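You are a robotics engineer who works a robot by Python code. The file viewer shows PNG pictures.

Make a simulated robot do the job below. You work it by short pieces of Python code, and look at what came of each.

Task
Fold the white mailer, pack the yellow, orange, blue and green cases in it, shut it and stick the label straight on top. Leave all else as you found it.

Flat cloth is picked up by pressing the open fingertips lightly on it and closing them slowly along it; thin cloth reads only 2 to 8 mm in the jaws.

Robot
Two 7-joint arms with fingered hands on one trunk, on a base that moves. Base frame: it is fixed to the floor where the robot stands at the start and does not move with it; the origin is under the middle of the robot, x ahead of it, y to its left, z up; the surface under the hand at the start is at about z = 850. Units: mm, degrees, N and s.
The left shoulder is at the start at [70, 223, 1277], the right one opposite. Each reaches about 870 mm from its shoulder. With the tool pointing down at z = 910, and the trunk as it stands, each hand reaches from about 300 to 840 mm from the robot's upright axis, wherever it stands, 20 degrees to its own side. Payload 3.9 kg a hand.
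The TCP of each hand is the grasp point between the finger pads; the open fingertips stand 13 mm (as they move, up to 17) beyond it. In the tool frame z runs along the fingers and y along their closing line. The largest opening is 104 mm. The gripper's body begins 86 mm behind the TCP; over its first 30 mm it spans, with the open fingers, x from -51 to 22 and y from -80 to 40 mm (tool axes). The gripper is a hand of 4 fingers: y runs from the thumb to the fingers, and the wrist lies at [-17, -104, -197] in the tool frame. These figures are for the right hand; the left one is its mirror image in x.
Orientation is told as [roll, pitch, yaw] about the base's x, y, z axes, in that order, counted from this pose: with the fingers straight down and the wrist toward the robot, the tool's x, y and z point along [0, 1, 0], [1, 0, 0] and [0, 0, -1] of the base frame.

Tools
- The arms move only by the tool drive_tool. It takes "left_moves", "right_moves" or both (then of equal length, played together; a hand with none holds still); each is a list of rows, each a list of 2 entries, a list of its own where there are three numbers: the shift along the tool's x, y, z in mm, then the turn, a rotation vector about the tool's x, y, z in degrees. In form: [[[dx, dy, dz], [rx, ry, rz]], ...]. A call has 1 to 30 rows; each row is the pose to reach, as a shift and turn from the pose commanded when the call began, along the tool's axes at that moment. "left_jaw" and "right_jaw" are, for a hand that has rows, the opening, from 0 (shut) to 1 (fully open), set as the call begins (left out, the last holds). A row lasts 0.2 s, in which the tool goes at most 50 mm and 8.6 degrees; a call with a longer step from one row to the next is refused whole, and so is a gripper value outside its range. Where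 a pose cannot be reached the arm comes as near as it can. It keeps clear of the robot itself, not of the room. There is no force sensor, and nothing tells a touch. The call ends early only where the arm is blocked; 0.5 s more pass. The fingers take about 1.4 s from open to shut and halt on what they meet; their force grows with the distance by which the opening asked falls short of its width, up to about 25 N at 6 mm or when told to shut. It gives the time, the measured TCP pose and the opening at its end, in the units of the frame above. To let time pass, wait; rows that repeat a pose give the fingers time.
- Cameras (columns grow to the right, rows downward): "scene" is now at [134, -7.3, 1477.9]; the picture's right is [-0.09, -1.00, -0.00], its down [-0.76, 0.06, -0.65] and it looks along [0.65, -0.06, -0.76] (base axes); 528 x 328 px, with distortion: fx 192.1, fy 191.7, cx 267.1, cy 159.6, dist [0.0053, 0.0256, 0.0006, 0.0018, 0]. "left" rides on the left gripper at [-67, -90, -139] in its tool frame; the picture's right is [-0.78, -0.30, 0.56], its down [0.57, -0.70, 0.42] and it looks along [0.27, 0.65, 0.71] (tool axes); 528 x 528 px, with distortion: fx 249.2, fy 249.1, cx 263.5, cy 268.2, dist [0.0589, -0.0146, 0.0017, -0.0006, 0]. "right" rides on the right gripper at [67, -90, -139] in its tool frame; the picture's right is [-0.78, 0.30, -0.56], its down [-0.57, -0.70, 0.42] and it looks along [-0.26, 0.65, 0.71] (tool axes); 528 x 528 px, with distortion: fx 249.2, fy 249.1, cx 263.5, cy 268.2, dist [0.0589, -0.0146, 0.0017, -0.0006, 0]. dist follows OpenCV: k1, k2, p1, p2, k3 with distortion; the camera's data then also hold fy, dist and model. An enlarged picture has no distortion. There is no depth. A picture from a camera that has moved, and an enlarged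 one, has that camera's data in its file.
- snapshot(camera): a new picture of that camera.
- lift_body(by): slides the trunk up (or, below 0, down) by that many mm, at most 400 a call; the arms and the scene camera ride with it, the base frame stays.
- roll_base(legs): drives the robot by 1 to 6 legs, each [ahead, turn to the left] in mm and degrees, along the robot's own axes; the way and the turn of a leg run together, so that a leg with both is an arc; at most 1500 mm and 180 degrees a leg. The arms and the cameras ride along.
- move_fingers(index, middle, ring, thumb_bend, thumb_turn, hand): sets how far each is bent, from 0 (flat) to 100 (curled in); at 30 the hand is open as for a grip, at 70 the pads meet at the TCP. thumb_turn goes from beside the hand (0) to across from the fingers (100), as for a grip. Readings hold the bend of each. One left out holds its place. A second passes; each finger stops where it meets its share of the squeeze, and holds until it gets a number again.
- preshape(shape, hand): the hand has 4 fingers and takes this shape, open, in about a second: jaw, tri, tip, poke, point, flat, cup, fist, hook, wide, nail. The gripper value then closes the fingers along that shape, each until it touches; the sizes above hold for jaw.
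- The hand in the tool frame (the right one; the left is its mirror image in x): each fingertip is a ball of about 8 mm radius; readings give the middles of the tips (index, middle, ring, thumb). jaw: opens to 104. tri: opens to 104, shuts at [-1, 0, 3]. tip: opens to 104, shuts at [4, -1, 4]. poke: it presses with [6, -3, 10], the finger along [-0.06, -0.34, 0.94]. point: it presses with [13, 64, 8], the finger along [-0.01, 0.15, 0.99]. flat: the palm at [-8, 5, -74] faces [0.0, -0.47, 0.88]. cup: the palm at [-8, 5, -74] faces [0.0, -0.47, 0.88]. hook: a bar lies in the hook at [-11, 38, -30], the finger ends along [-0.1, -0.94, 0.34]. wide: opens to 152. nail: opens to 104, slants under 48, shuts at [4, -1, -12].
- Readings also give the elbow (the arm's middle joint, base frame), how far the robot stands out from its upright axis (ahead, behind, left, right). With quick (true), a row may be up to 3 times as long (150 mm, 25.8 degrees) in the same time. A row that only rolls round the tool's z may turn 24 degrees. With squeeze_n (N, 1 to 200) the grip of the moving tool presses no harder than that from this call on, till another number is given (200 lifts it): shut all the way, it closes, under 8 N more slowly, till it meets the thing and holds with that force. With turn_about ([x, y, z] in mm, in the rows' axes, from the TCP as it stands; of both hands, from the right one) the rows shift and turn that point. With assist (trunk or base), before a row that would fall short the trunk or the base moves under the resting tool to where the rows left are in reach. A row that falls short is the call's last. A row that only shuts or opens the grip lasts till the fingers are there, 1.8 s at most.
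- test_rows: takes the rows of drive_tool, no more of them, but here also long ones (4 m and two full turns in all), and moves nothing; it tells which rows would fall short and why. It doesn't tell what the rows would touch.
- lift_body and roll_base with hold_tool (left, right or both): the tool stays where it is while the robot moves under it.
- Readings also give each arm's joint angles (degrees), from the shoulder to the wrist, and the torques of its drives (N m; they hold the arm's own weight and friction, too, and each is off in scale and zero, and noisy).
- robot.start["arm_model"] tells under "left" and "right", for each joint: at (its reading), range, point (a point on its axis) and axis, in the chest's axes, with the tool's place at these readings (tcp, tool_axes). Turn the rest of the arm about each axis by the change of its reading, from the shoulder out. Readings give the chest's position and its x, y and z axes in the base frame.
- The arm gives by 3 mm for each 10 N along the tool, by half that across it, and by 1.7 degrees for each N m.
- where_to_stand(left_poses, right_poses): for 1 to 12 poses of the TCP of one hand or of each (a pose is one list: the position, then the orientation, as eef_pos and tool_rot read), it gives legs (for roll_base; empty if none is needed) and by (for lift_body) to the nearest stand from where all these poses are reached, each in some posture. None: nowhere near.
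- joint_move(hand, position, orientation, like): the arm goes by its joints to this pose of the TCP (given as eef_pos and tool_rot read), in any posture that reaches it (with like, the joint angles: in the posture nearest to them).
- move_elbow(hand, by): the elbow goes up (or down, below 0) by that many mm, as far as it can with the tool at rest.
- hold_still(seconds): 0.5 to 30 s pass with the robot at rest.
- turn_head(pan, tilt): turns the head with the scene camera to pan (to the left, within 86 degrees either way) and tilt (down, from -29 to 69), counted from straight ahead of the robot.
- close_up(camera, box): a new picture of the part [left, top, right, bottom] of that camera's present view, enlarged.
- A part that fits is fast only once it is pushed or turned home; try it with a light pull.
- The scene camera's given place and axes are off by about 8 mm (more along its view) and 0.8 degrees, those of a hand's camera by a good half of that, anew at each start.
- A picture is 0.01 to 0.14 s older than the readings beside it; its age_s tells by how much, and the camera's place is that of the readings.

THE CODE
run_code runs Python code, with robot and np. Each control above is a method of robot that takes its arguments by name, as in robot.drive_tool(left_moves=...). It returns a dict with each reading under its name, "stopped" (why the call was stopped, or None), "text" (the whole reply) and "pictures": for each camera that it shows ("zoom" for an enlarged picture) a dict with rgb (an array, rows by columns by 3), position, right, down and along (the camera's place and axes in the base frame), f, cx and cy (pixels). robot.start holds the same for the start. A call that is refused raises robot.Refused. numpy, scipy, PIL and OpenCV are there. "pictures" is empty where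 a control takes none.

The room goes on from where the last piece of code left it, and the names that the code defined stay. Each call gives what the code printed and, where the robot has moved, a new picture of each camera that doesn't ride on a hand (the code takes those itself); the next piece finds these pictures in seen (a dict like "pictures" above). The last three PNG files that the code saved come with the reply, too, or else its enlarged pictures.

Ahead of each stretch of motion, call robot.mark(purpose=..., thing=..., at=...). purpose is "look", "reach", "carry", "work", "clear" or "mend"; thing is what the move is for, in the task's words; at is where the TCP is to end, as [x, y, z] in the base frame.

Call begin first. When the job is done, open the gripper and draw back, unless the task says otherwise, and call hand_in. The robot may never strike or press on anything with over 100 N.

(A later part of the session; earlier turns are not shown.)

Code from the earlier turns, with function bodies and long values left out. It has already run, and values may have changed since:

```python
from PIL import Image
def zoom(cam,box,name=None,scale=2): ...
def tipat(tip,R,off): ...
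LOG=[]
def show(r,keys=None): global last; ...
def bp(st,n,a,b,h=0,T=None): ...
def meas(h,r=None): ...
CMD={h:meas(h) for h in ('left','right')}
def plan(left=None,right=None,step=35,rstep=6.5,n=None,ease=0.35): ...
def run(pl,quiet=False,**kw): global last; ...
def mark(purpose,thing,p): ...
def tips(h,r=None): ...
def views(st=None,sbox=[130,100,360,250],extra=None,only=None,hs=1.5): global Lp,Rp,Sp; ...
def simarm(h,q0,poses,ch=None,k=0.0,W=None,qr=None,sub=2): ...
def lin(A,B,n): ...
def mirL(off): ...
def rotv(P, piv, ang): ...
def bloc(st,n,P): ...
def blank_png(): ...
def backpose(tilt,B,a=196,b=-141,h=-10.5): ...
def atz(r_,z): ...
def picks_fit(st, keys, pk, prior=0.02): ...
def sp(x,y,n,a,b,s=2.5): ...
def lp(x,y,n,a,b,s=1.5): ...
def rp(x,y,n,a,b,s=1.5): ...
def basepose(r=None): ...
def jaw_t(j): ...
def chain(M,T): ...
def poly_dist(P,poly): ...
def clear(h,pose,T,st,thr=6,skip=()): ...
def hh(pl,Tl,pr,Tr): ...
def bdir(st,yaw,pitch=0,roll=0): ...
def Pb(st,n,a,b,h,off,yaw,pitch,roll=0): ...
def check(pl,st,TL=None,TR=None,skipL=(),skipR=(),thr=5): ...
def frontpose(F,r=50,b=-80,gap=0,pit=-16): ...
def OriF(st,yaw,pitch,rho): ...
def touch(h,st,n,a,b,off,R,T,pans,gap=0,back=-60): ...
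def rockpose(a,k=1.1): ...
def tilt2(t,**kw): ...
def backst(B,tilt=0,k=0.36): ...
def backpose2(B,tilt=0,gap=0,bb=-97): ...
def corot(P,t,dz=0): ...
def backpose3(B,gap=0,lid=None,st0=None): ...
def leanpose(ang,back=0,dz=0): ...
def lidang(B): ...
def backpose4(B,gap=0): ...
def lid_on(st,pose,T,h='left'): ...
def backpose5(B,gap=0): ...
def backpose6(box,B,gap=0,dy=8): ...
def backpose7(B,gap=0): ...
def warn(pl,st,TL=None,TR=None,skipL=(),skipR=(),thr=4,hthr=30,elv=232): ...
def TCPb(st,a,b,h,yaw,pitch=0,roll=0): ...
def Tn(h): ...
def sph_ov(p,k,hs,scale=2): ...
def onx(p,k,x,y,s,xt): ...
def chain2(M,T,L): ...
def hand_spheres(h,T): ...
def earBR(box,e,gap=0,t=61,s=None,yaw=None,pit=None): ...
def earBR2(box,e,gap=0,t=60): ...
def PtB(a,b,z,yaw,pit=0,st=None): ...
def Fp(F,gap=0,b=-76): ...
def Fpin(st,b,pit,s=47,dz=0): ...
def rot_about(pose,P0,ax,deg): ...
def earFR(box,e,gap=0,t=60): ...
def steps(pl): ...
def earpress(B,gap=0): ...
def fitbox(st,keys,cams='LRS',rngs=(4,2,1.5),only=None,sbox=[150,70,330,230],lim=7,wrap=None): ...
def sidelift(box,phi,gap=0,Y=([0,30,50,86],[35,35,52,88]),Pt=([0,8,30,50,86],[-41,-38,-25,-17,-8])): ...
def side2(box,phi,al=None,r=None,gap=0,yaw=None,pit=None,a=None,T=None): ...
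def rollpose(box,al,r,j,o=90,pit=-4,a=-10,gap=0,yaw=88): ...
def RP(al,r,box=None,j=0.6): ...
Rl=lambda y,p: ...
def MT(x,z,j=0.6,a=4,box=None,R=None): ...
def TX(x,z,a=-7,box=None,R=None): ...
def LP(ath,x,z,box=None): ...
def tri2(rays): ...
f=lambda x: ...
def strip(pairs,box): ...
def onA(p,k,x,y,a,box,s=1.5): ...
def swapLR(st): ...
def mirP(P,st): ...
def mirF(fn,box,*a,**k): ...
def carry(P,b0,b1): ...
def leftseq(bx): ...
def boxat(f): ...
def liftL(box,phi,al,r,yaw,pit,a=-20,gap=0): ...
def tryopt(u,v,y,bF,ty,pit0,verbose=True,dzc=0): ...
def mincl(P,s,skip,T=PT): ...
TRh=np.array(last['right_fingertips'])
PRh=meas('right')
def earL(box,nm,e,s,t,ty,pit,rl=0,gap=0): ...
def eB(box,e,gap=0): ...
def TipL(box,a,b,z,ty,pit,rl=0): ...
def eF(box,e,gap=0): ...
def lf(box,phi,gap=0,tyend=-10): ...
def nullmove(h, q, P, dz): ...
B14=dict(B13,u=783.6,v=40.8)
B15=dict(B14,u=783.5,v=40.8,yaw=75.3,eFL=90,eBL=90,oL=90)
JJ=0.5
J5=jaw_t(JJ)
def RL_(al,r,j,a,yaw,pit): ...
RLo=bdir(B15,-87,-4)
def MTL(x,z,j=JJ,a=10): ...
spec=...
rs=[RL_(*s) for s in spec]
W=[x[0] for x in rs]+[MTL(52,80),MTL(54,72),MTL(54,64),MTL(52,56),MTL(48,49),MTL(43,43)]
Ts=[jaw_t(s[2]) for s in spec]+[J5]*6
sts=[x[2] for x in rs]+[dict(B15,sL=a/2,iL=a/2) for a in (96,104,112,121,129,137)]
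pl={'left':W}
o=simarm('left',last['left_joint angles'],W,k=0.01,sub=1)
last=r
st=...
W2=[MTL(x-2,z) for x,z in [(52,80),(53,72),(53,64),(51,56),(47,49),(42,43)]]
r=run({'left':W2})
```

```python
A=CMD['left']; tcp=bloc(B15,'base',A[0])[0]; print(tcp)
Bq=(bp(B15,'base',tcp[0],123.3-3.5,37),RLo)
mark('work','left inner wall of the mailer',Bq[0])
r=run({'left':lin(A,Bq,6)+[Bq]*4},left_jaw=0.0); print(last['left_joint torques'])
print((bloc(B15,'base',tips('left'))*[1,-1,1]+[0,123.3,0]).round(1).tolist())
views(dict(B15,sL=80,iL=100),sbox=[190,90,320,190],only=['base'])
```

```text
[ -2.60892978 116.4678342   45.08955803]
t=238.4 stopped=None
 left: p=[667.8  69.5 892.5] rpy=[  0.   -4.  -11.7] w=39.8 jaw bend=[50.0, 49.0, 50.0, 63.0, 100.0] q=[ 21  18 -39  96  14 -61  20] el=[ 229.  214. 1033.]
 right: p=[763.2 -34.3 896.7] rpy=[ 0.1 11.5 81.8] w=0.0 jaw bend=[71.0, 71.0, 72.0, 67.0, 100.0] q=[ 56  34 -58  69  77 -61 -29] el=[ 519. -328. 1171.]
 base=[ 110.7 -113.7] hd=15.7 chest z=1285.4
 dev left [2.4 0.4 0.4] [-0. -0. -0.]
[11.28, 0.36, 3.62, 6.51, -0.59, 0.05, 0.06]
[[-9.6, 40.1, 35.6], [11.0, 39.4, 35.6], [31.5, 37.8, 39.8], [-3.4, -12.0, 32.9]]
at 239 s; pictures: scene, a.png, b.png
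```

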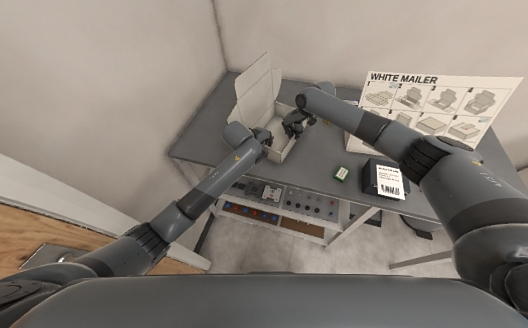

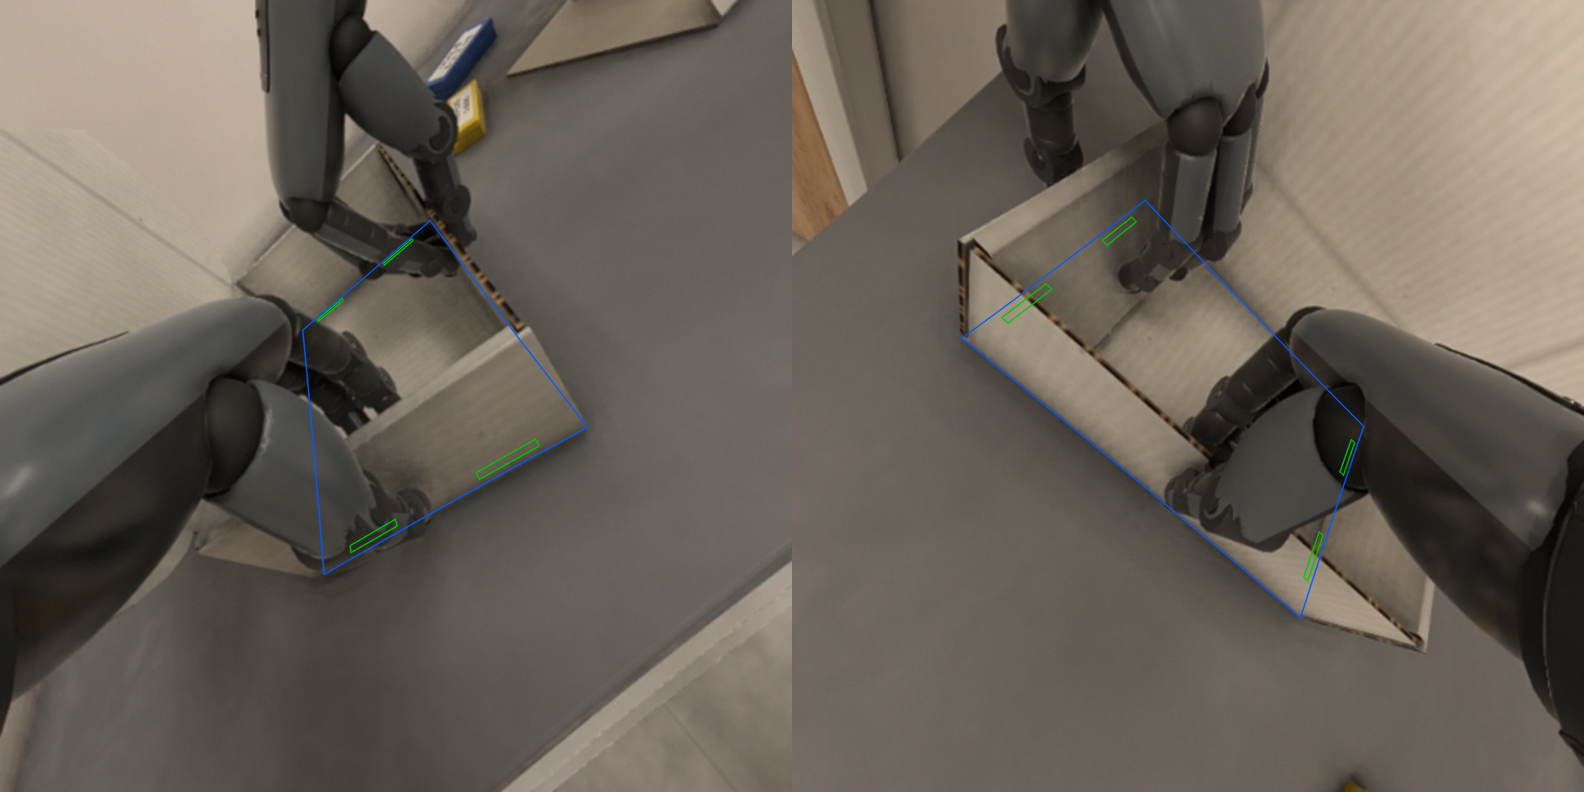

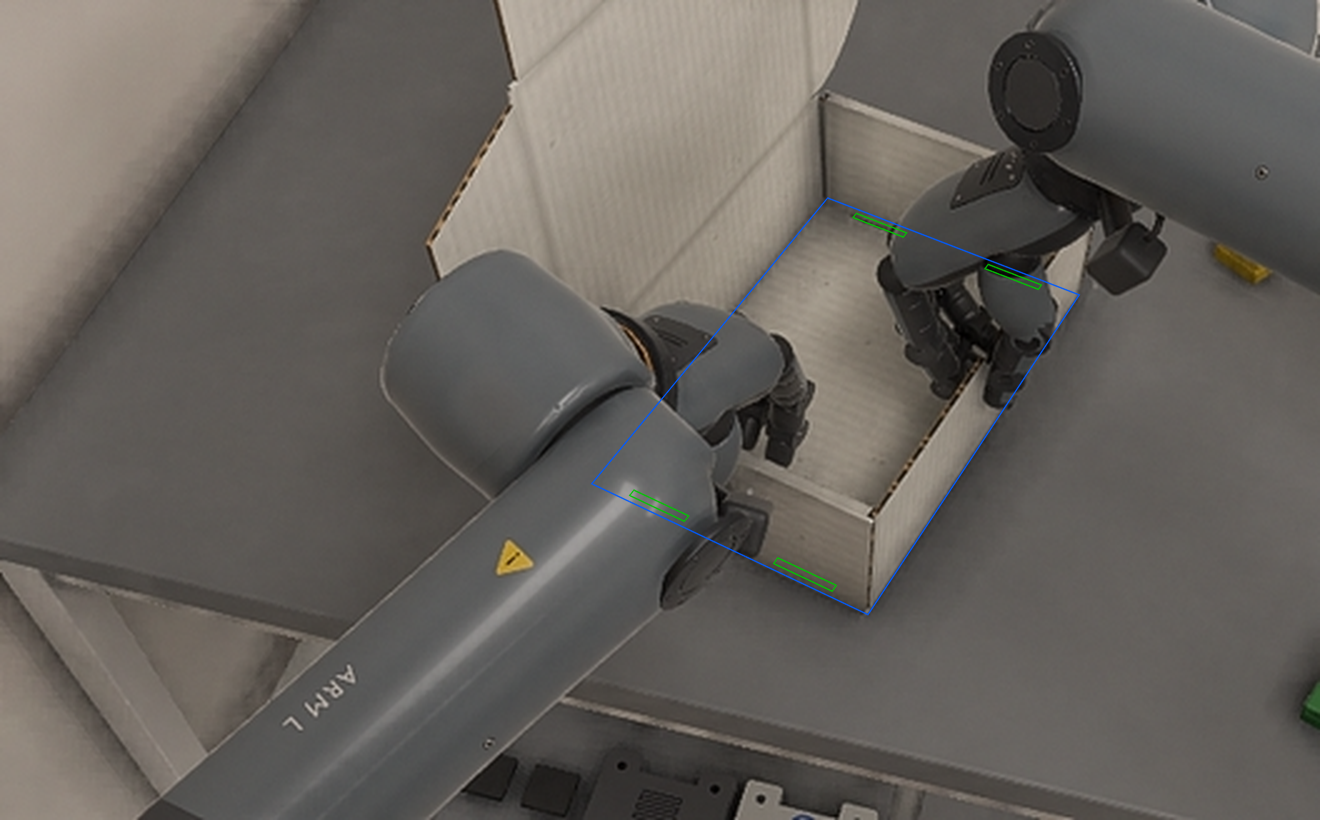

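```python
r=robot.hold_still(seconds=2.5); show(r)
print((bloc(B15,'base',tips('left'))*[1,-1,1]+[0,123.3,0]).round(1).tolist())
views(dict(B15,sL=80,iL=100),sbox=[190,90,320,190],only=[])
zr=zoom('right',[170,110,270,210]); im=zr['rgb'].astype(float); Image.fromarray(np.clip((im/im.max())**0.7*255,0,255).astype(np.uint8)).resize((1056,1056),Image.LANCZOS).save('b.png')
```

```text
t=241.5 stopped=None
 left: p=[665.5  68.1 891.4] rpy=[  0.   -3.8 -11.8] w=31.1 jaw bend=[56.0, 54.0, 54.0, 63.0, 100.0] q=[ 21  17 -39  96  14 -62  21] el=[ 228.  215. 1032.]
 right: p=[763.1 -34.3 896.7] rpy=[ 0.1 11.5 81.8] w=0.0 jaw bend=[71.0, 71.0, 72.0, 67.0, 100.0] q=[ 56  34 -58  69  77 -61 -29] el=[ 519. -328. 1171.]
 base=[ 110.6 -113.7] hd=15.7 chest z=1285.4
[[-10.6, 30.1, 35.3], [8.3, 31.1, 34.7], [29.1, 30.4, 38.3], [-3.9, -6.9, 34.7]]
at 242 s; pictures: scene, a.png, b.png
```

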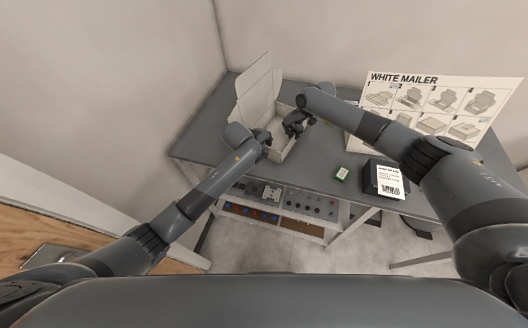

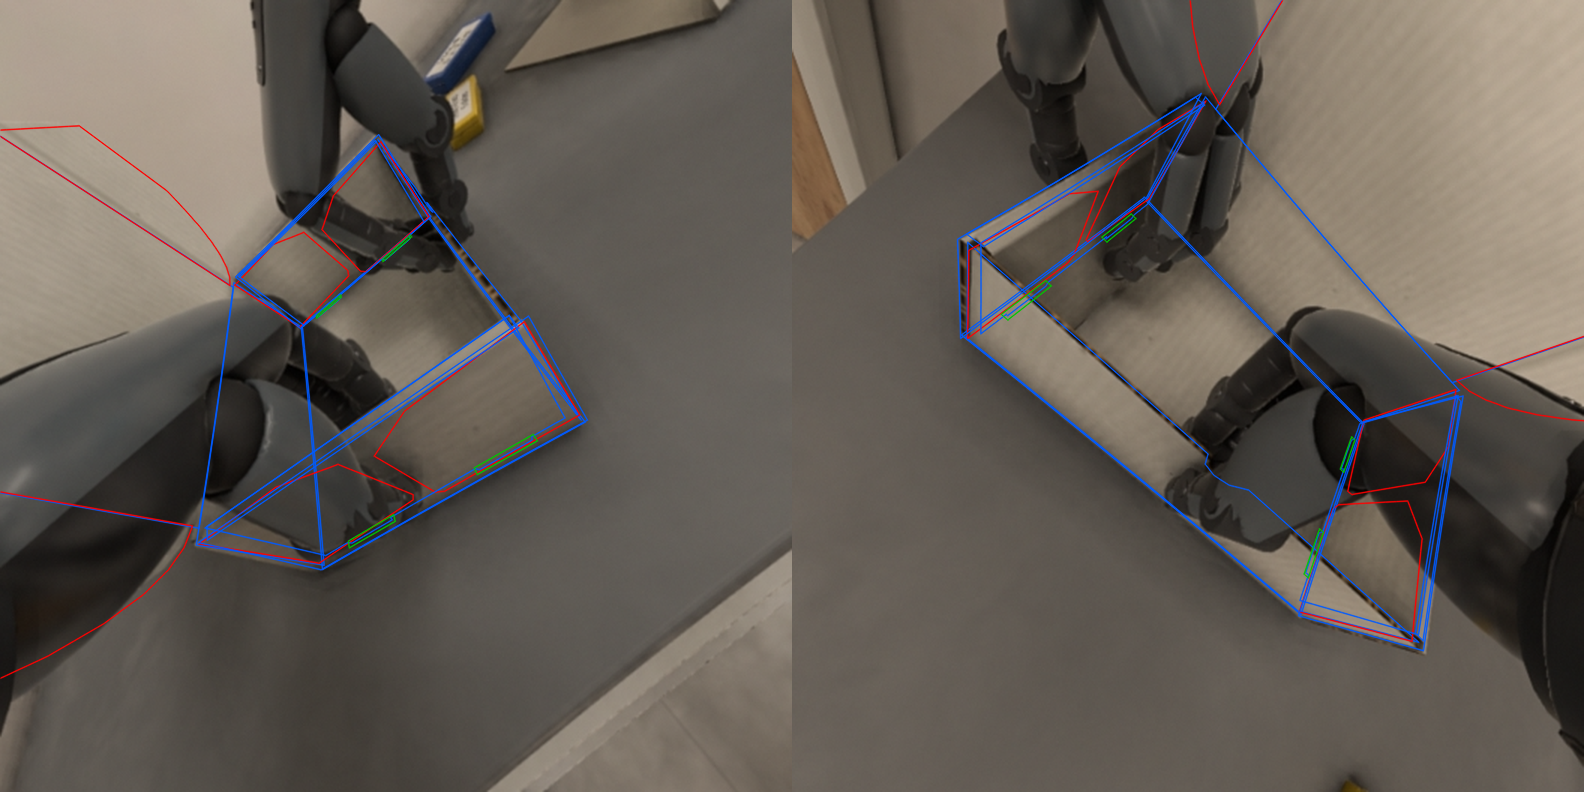

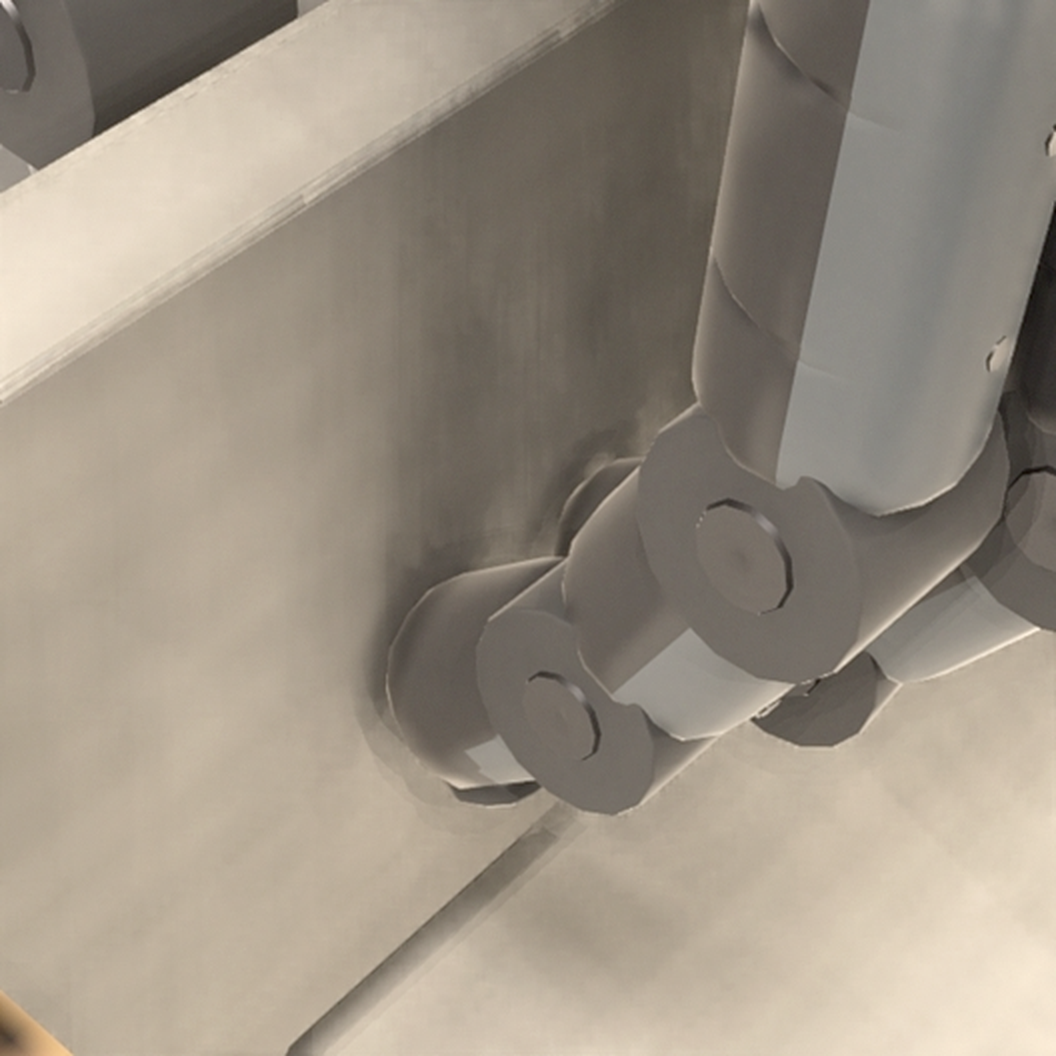

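```python
r=robot.hold_still(seconds=1.5); show(r); print(last['left_joint torques'])
print((bloc(B15,'base',tips('left'))*[1,-1,1]+[0,123.3,0]).round(1).tolist())
views(None,sbox=[190,90,320,190])
```

```text
t=243.4 stopped=None
 left: p=[665.5  69.2 891.5] rpy=[  0.   -3.8 -11.8] w=24.4 jaw bend=[59.0, 58.0, 57.0, 63.0, 100.0] q=[ 21  18 -39  96  14 -62  20] el=[ 228.  215. 1032.]
 right: p=[763.9 -33.7 896.6] rpy=[ 0.  11.5 81.8] w=0.0 jaw bend=[71.0, 71.0, 72.0, 67.0, 100.0] q=[ 56  34 -58  69  77 -61 -29] el=[ 519. -328. 1171.]
 base=[ 110.7 -113.7] hd=15.7 chest z=1285.7
[14.89, -1.28, 4.62, 8.95, -1.1, 1.51, 0.18]
[[-10.1, 26.7, 35.2], [9.5, 26.5, 35.2], [31.2, 26.3, 37.9], [-3.1, -5.1, 34.9]]
at 243 s; pictures: scene, a.png, b.png
```

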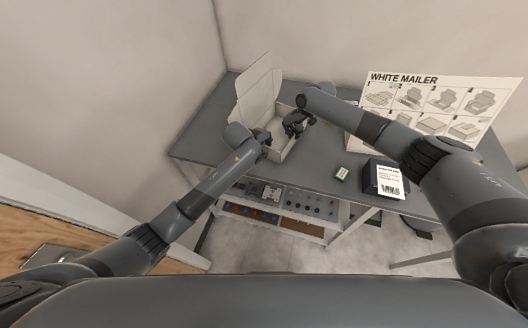

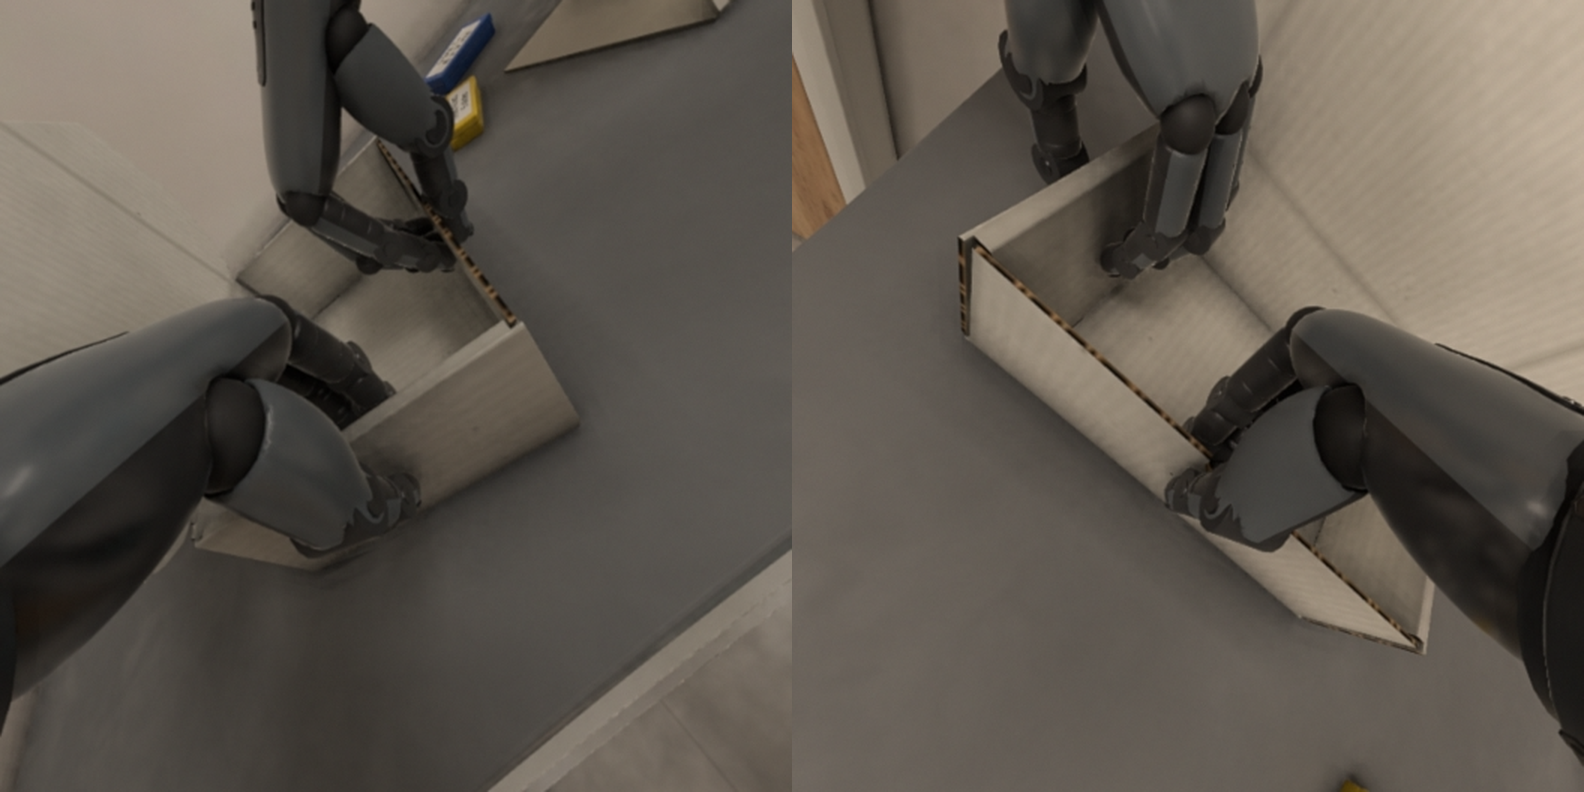

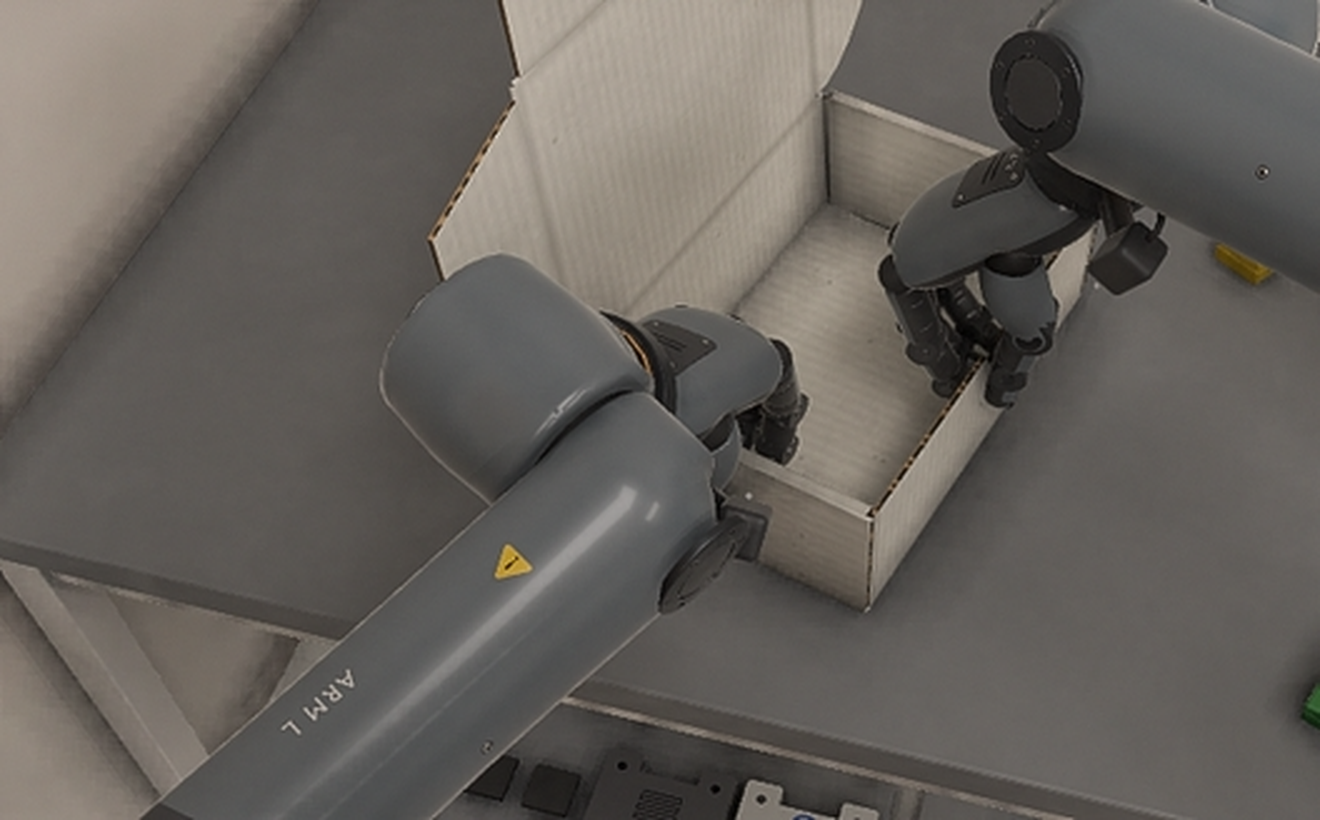

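```python
jR=0.24; T24=jaw_t(jR)
def RPp(box,a,x,z,pit=-14,yw=5): 
    R=bdir(box,yw,pit); return (tipat(bp(box,'base',a,123.3-x,z),R,T24[0]),R)
B16=dict(B15,u=B15['u']+7,v=B15['v']-2,sL=75,iL=100)
Ph=RPp(B16,-54,4,100)
pR=meas('right')[0]; RR=CMD['right'][1]
pl0=[(pR+[0,0,-1],RR),(pR+[1,0,1],RR)]
sv=CMD['right']; CMD['right']=pl0[-1]
p2=plan(right=[(pR+[1,-1,35],bdir(B15,6,8)),(0.5*(pR+Ph[0])+[0,-4,34],bdir(B15,6,-3)),Ph],step=25)['right']; CMD['right']=sv
pl={'right':pl0+p2}; steps(pl)
print((bloc(B16,'base',Ph[0]+T24@Ph[1].T)*[1,-1,1]+[0,123.3,0]).round(1).tolist())
print([mincl_ for mincl_ in [clear('right',P,T24,B16,6) for P in p2]],[hh(meas('left'),jaw_t(.2),P,T24) for P in p2])
if warn(pl,None,TL=jaw_t(.2),TR=T24,hthr=15)==0:
    mark('reach','left inner wall of the mailer',Ph[0])
    r=run(pl,right_jaw=jR); print(last['left_joint torques'],last['left_fingertips'])
    st=fitbox(B16,['u','v','yaw','B'],only=['base','F','B','lid','dL','dR','oL','oR','tuck'],sbox=[170,60,340,210],rngs=(6,3,1.5),lim=10)
    views(st,sbox=[190,90,320,190],only=['base','oL','F'])
```

```text
right max step 29.6 4.7
[[-54.0, 4.0, 100.0], [-52.2, 22.9, 99.5], [-51.5, 42.8, 103.8], [-93.1, 15.5, 91.1]]
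[{}, {}, {}, {}, {}, {}, {}] ['idx1-palm:61', 'idx1-idx1:64', 'idx1-idx1:53', 'palm-idx2:34', 'palm-idx2:22', 'palm-mid2:14', 'palm-mid2:7']
 row 7 L {} R {} palm-mid2:14
 row 8 L {} R {} palm-mid2:7
right q [ 33.  49. -46. 108.  71. -43. -18.] el [ 451. -441. 1135.] max v -329 err 0 rows 9
at 243 s; pictures: none, as the robot has not moved
```

```python
def RPp(box,a,x,z,pit=-24,yw=0): 
    R=bdir(box,yw,pit); return (tipat(bp(box,'base',a,123.3-x,z),R,T24[0]),R)
Ph=RPp(B16,-57,4,96)
sv=CMD['right']; CMD['right']=pl0[-1]
p2=plan(right=[(pR+[1,-1,35],bdir(B15,5,6)),(0.5*(pR+Ph[0])+[0,-4,32],bdir(B15,3,-9)),Ph],step=25)['right']; CMD['right']=sv
pl={'right':pl0+p2}; steps(pl)
TLc=mirL(np.array(last['left_fingertips']))
print((bloc(B16,'base',Ph[0]+T24@Ph[1].T)*[1,-1,1]+[0,123.3,0]).round(1).tolist())
print([clear('right',P,T24,B16,6) for P in p2],[hh(meas('left'),TLc,P,T24) for P in p2],hh(meas('left'),TLc,RPp(B16,-57,4,79),T24))
if warn(pl,None,TL=TLc,TR=T24,hthr=14)==0:
    mark('reach','left inner wall of the mailer',Ph[0])
    r=run(pl,right_jaw=jR); print(last['left_joint torques'],last['left_fingertips'])
    st=fitbox(B16,['u','v','yaw','B'],only=['base','F','B','lid','dL','dR','oL','oR','tuck'],sbox=[170,60,340,210],rngs=(6,3,1.5),lim=10)
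    views(st,sbox=[190,90,320,190],only=['base','oL','F'])
```

```text
right max step 26.4 5.7
[[-57.0, 4.0, 96.0], [-56.8, 22.9, 95.5], [-58.6, 42.9, 99.6], [-94.8, 12.1, 80.3]]
[{}, {}, {}, {}, {}, {}, {}, {}] ['idx1-idx1:58', 'idx1-idx1:63', 'idx1-idx1:59', 'idx1-idx2:43', 'palm-idx2:30', 'palm-idx2:23', 'palm-mid2:19', 'palm-mid2:15'] palm-mid2:15
right q [ 24.  49. -43. 110.  68. -31. -18.] el [ 419. -460. 1115.] max v -329 err 0 rows 10
t=246.0 stopped=None
 left: p=[667.8  68.3 890.7] rpy=[  0.   -4.  -11.8] w=24.5 jaw bend=[58.0, 57.0, 57.0, 63.0, 100.0] q=[ 21  17 -39  96  14 -61  20] el=[ 228.  214. 1034.]
 right: p=[661.5  -8.5 947.7] rpy=[  0.1 -24.1  75.2] w=25.2 jaw bend=[60.0, 61.0, 60.0, 60.0, 100.0] q=[ 26  51 -46 111  68 -29 -17] el=[ 422. -467. 1125.]
 base=[ 110.7 -113.7] hd=15.7 chest z=1288.6
 dev right [-0.2 -0.4  0.6] [ 0.1  0.1 -0.1]
[12.87, -0.52, 4.31, 8.33, -1.04, 0.7, 0.08] [[-8.9, 22.9, 2.8], [11.8, 24.8, 2.1], [32.9, 24.8, 0.2], [0.0, -7.9, 1.2]]
{'u': 788.3, 'v': 40.2, 'yaw': 75.9, 'B': 85.3} [15, 29, 50] 0.16
at 246 s; pictures: scene, a.png, b.png
```

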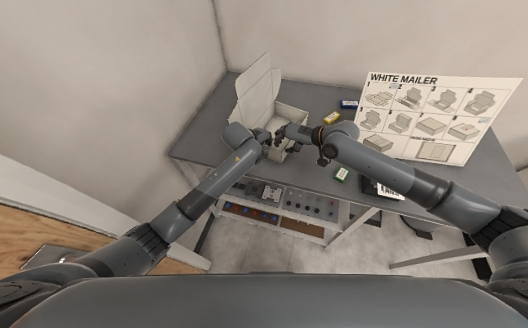

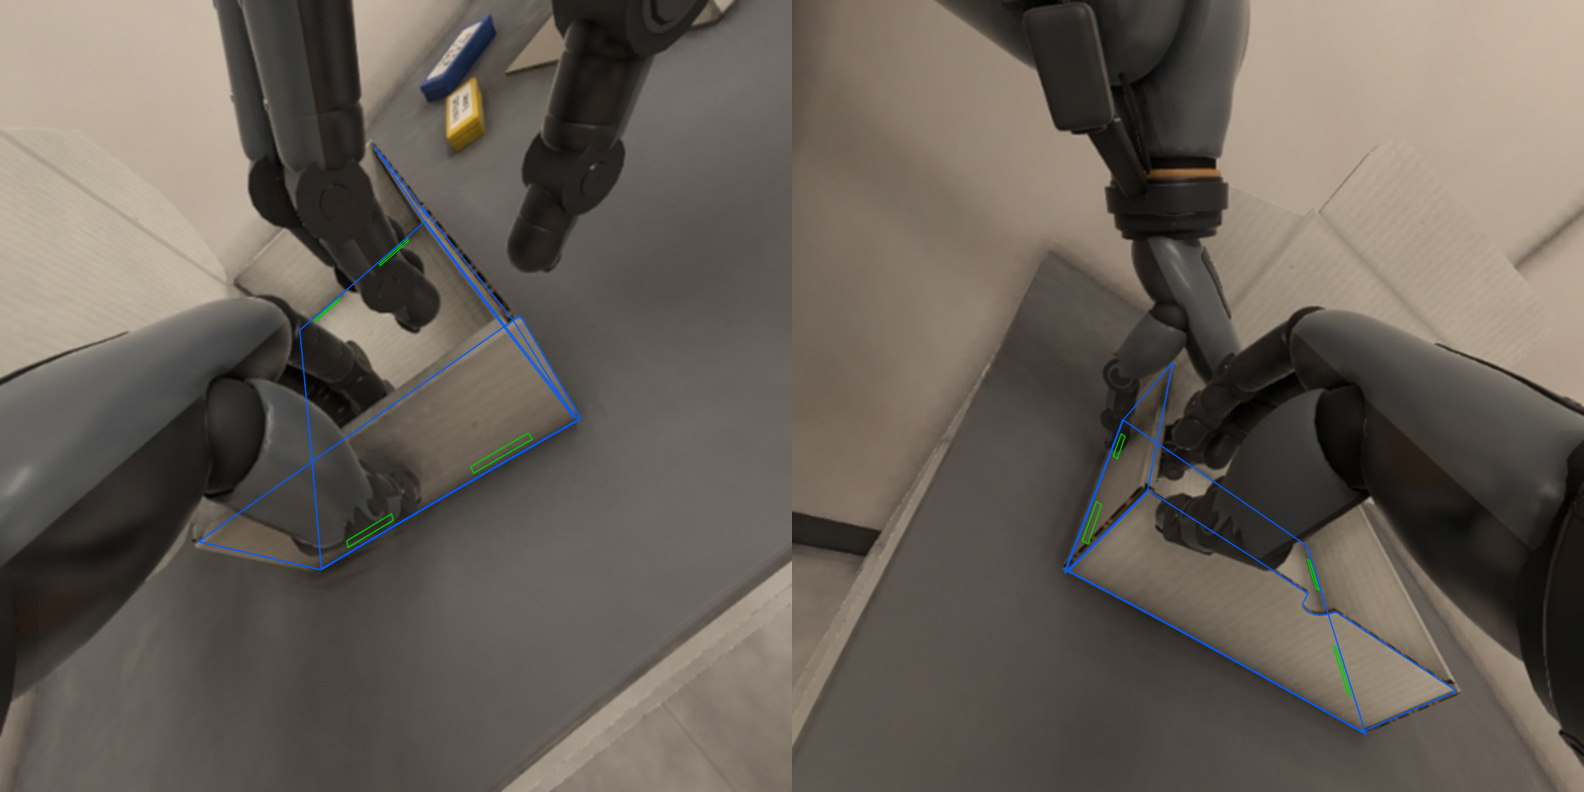

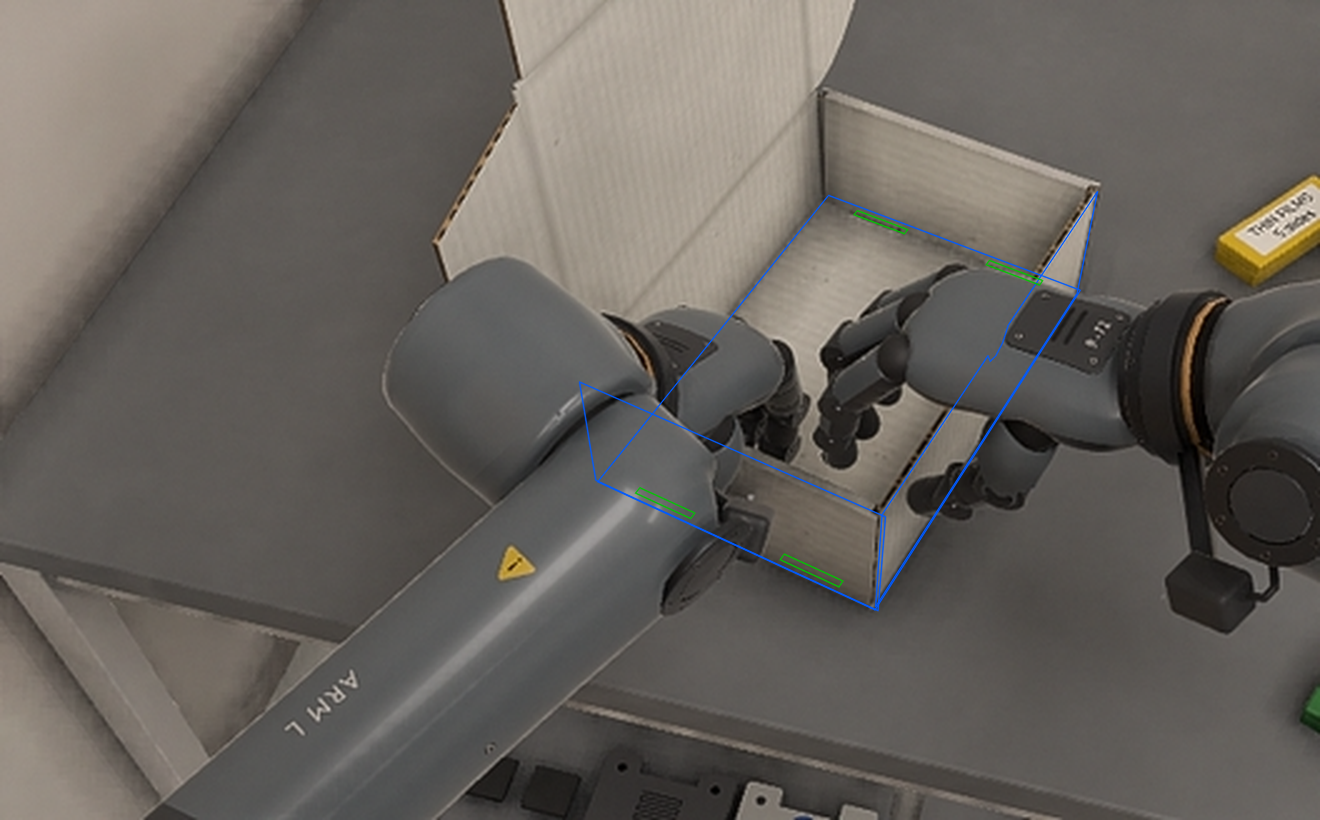

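```python
zr=zoom('right',[195,270,285,360]); zl=zoom('left',[290,180,380,270])
g=lambda z,gm=0.7: np.array(Image.fromarray(np.clip((z['rgb']/z['rgb'].max())**gm*255,0,255).astype(np.uint8)).resize((792,int(792*z['rgb'].shape[0]/z['rgb'].shape[1])),Image.LANCZOS))
Image.fromarray(np.hstack([g(zl),g(zr)])).save('a.png')
B17=dict(st)
print((bloc(B17,'base',tips('left'))*[1,-1,1]+[0,123.3,0]).round(1).tolist())
```

```text
[[-10.0, 24.3, 34.5], [10.5, 25.3, 35.3], [31.3, 24.3, 37.1], [-2.4, -6.4, 33.9]]
at 246 s; pictures: a.png
```

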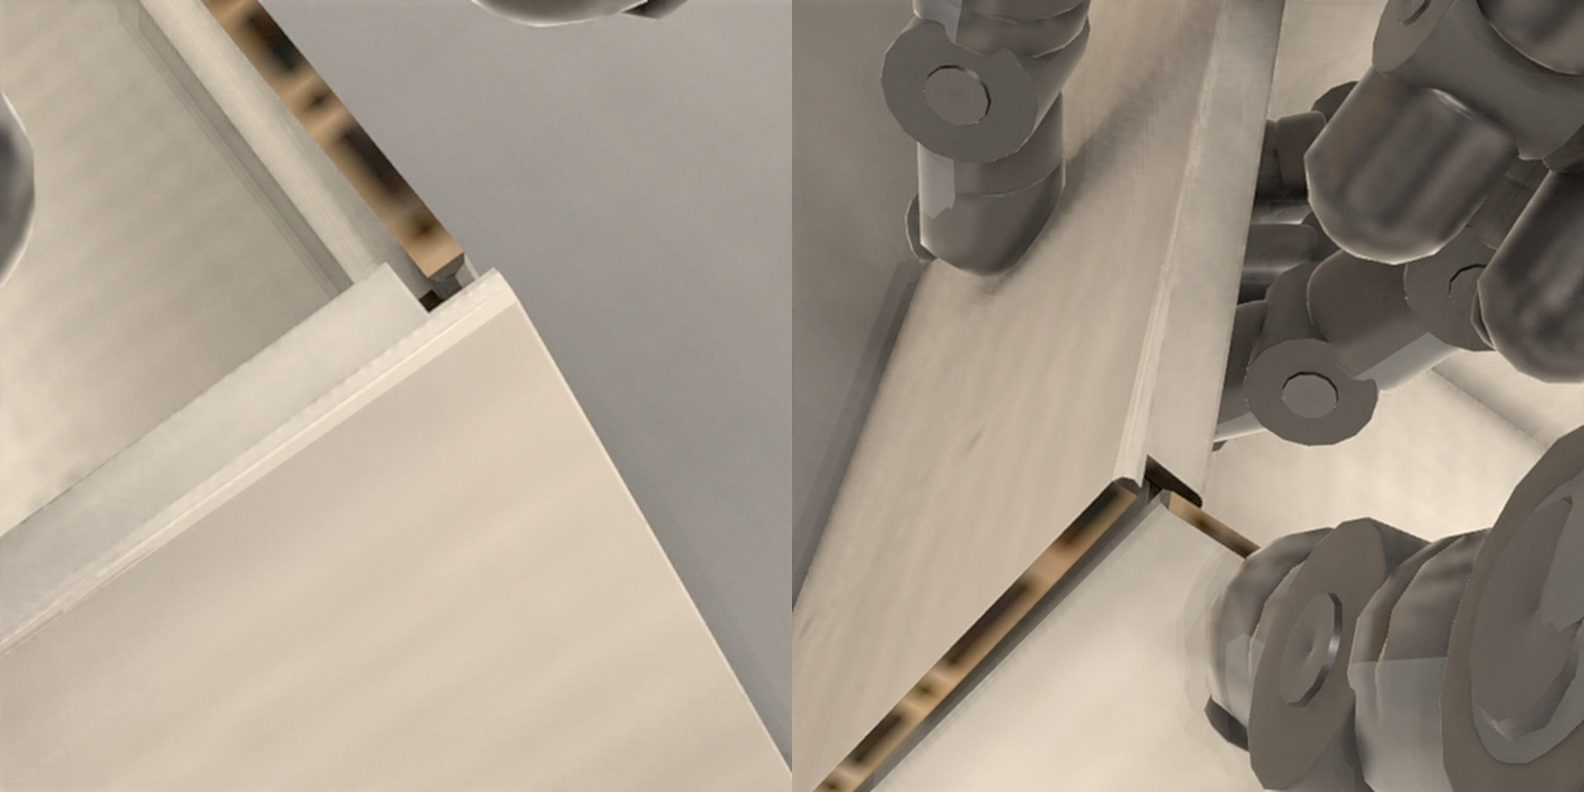

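```python
A=CMD['left']; Bq=(A[0]+[-1,0,-16.5],A[1])
print(clear('left',Bq,mirL(np.array(last['left_fingertips'])),dict(B17,sL=95,iL=70),8),hh(Bq,TLc,meas('right'),T24))
mark('work','left inner wall of the mailer',Bq[0])
r=run({'left':lin(A,Bq,5)},squeeze_n=6); print(last['left_fingertips'])
Bq=(Bq[0]+[0,0,1.5],Bq[1])
r=run({'left':[Bq]*10},squeeze_n=200); print(last['left_fingertips'],last['left_joint torques'])
print((bloc(B17,'base',tips('left'))*[1,-1,1]+[0,123.3,0]).round(1).tolist())
zr=zoom('right',[195,270,285,360]); zl=zoom('left',[280,160,370,250])
Image.fromarray(np.hstack([g(zl),g(zr)])).save('a.png')
```

```text
{'eFL': 'th3:4', 'eBL': 'th3:6', 'oL': 'th3:1', 'iL': 'idx3:-8'} palm-mid2:16
t=247.5 stopped=None
 left: p=[668.   68.2 882.9] rpy=[  0.2  -4.6 -12. ] w=27.5 jaw bend=[56.0, 56.0, 56.0, 63.0, 100.0] q=[ 20  17 -39  94  13 -59  20] el=[ 222.  214. 1032.]
 right: p=[660.7  -9.2 947.6] rpy=[ -0.  -24.   75.2] w=25.2 jaw bend=[60.0, 61.0, 60.0, 60.0, 100.0] q=[ 26  51 -46 111  68 -29 -17] el=[ 422. -467. 1125.]
 base=[ 110.7 -113.7] hd=15.7 chest z=1288.7
 dev left [ 3.6 -0.9  7.3] [ 0.1 -0.6 -0.3]
[[-9.5, 25.8, 2.4], [10.7, 27.2, 2.9], [32.5, 27.0, 0.3], [-1.6, -11.0, 2.1]]
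t=249.6 stopped=None
 left: p=[667.8  68.6 880.7] rpy=[  0.2  -4.6 -11.9] w=26.7 jaw bend=[57.0, 56.0, 56.0, 63.0, 100.0] q=[ 20  17 -39  94  13 -59  20] el=[ 223.  211. 1029.]
 right: p=[661.   -9.1 947.5] rpy=[  0.1 -24.   75.2] w=25.2 jaw bend=[60.0, 61.0, 60.0, 60.0, 100.0] q=[ 26  51 -46 111  68 -29 -17] el=[ 422. -467. 1125.]
 base=[ 110.7 -113.7] hd=15.7 chest z=1288.7
 dev left [ 3.4 -0.4  3.6] [ 0.1 -0.6 -0.2]
[[-9.0, 25.0, 2.8], [10.8, 26.2, 3.2], [32.5, 27.0, 0.3], [0.1, -8.9, 0.6]] [9.22, 0.57, 2.75, 5.28, -0.27, -0.35, 0.06]
[[-9.7, 26.3, 25.0], [9.9, 26.8, 24.7], [31.3, 26.5, 27.7], [-2.1, -7.5, 24.5]]
at 250 s; pictures: scene, a.png
```

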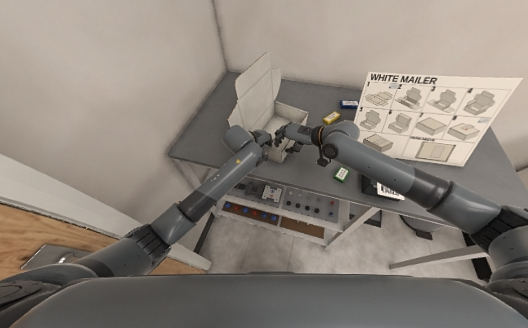

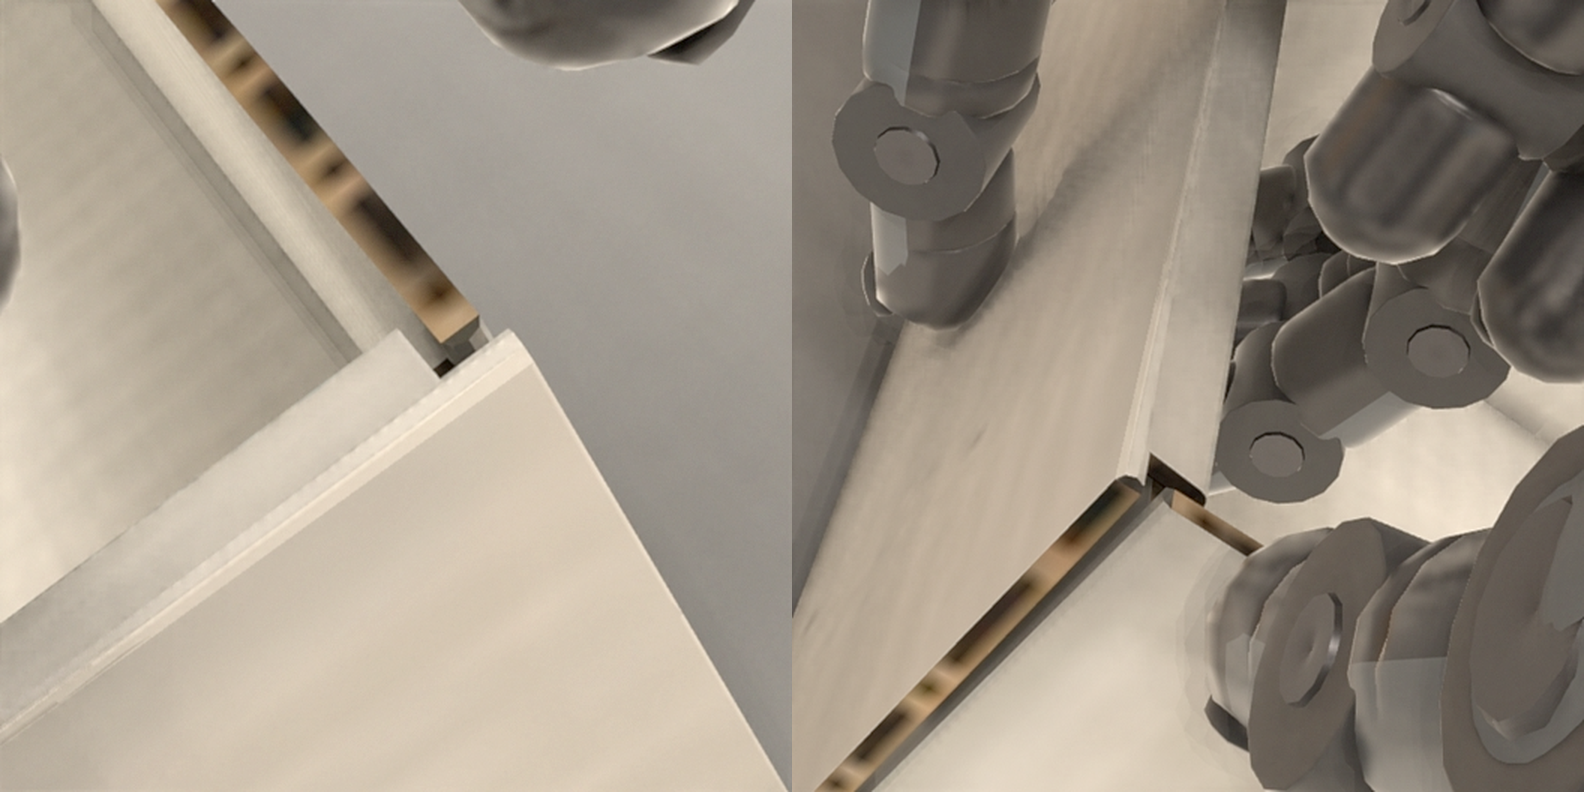

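```python
A=CMD['left']; Bq=(A[0]+[1,0,5.5],A[1])
r=run({'left':lin(A,Bq,3)+[Bq]*6}); print(last['left_fingertips'],last['left_joint torques'])
print((bloc(B17,'base',tips('left'))*[1,-1,1]+[0,123.3,0]).round(1).tolist())
zr=zoom('right',[195,270,285,360]); zl=zoom('left',[280,160,370,250])
Image.fromarray(np.hstack([g(zl),g(zr)])).save('a.png')
```

```text
t=252.3 stopped=None
 left: p=[668.5  69.  882.2] rpy=[ -0.   -4.1 -11.8] w=25.0 jaw bend=[59.0, 58.0, 57.0, 63.0, 100.0] q=[ 21  17 -39  95  13 -60  20] el=[ 224.  212. 1033.]
 right: p=[661.6  -8.7 946.1] rpy=[  0.1 -24.   75.2] w=25.2 jaw bend=[60.0, 61.0, 60.0, 60.0, 100.0] q=[ 26  51 -46 111  68 -29 -17] el=[ 422. -467. 1125.]
 base=[ 110.7 -113.7] hd=15.7 chest z=1288.2
 dev left [ 3.1 -0.1 -0.4] [-0.  -0.1 -0.1]
[[-9.1, 24.3, 2.5], [10.1, 25.1, 2.8], [32.0, 24.8, 0.1], [-0.6, -8.4, 0.9]] [12.84, -0.06, 4.26, 7.91, -0.88, 0.61, 0.07]
[[-9.4, 26.2, 26.5], [9.6, 26.2, 26.3], [31.2, 24.8, 28.9], [-2.3, -6.5, 25.8]]
at 253 s; pictures: scene, a.png
```

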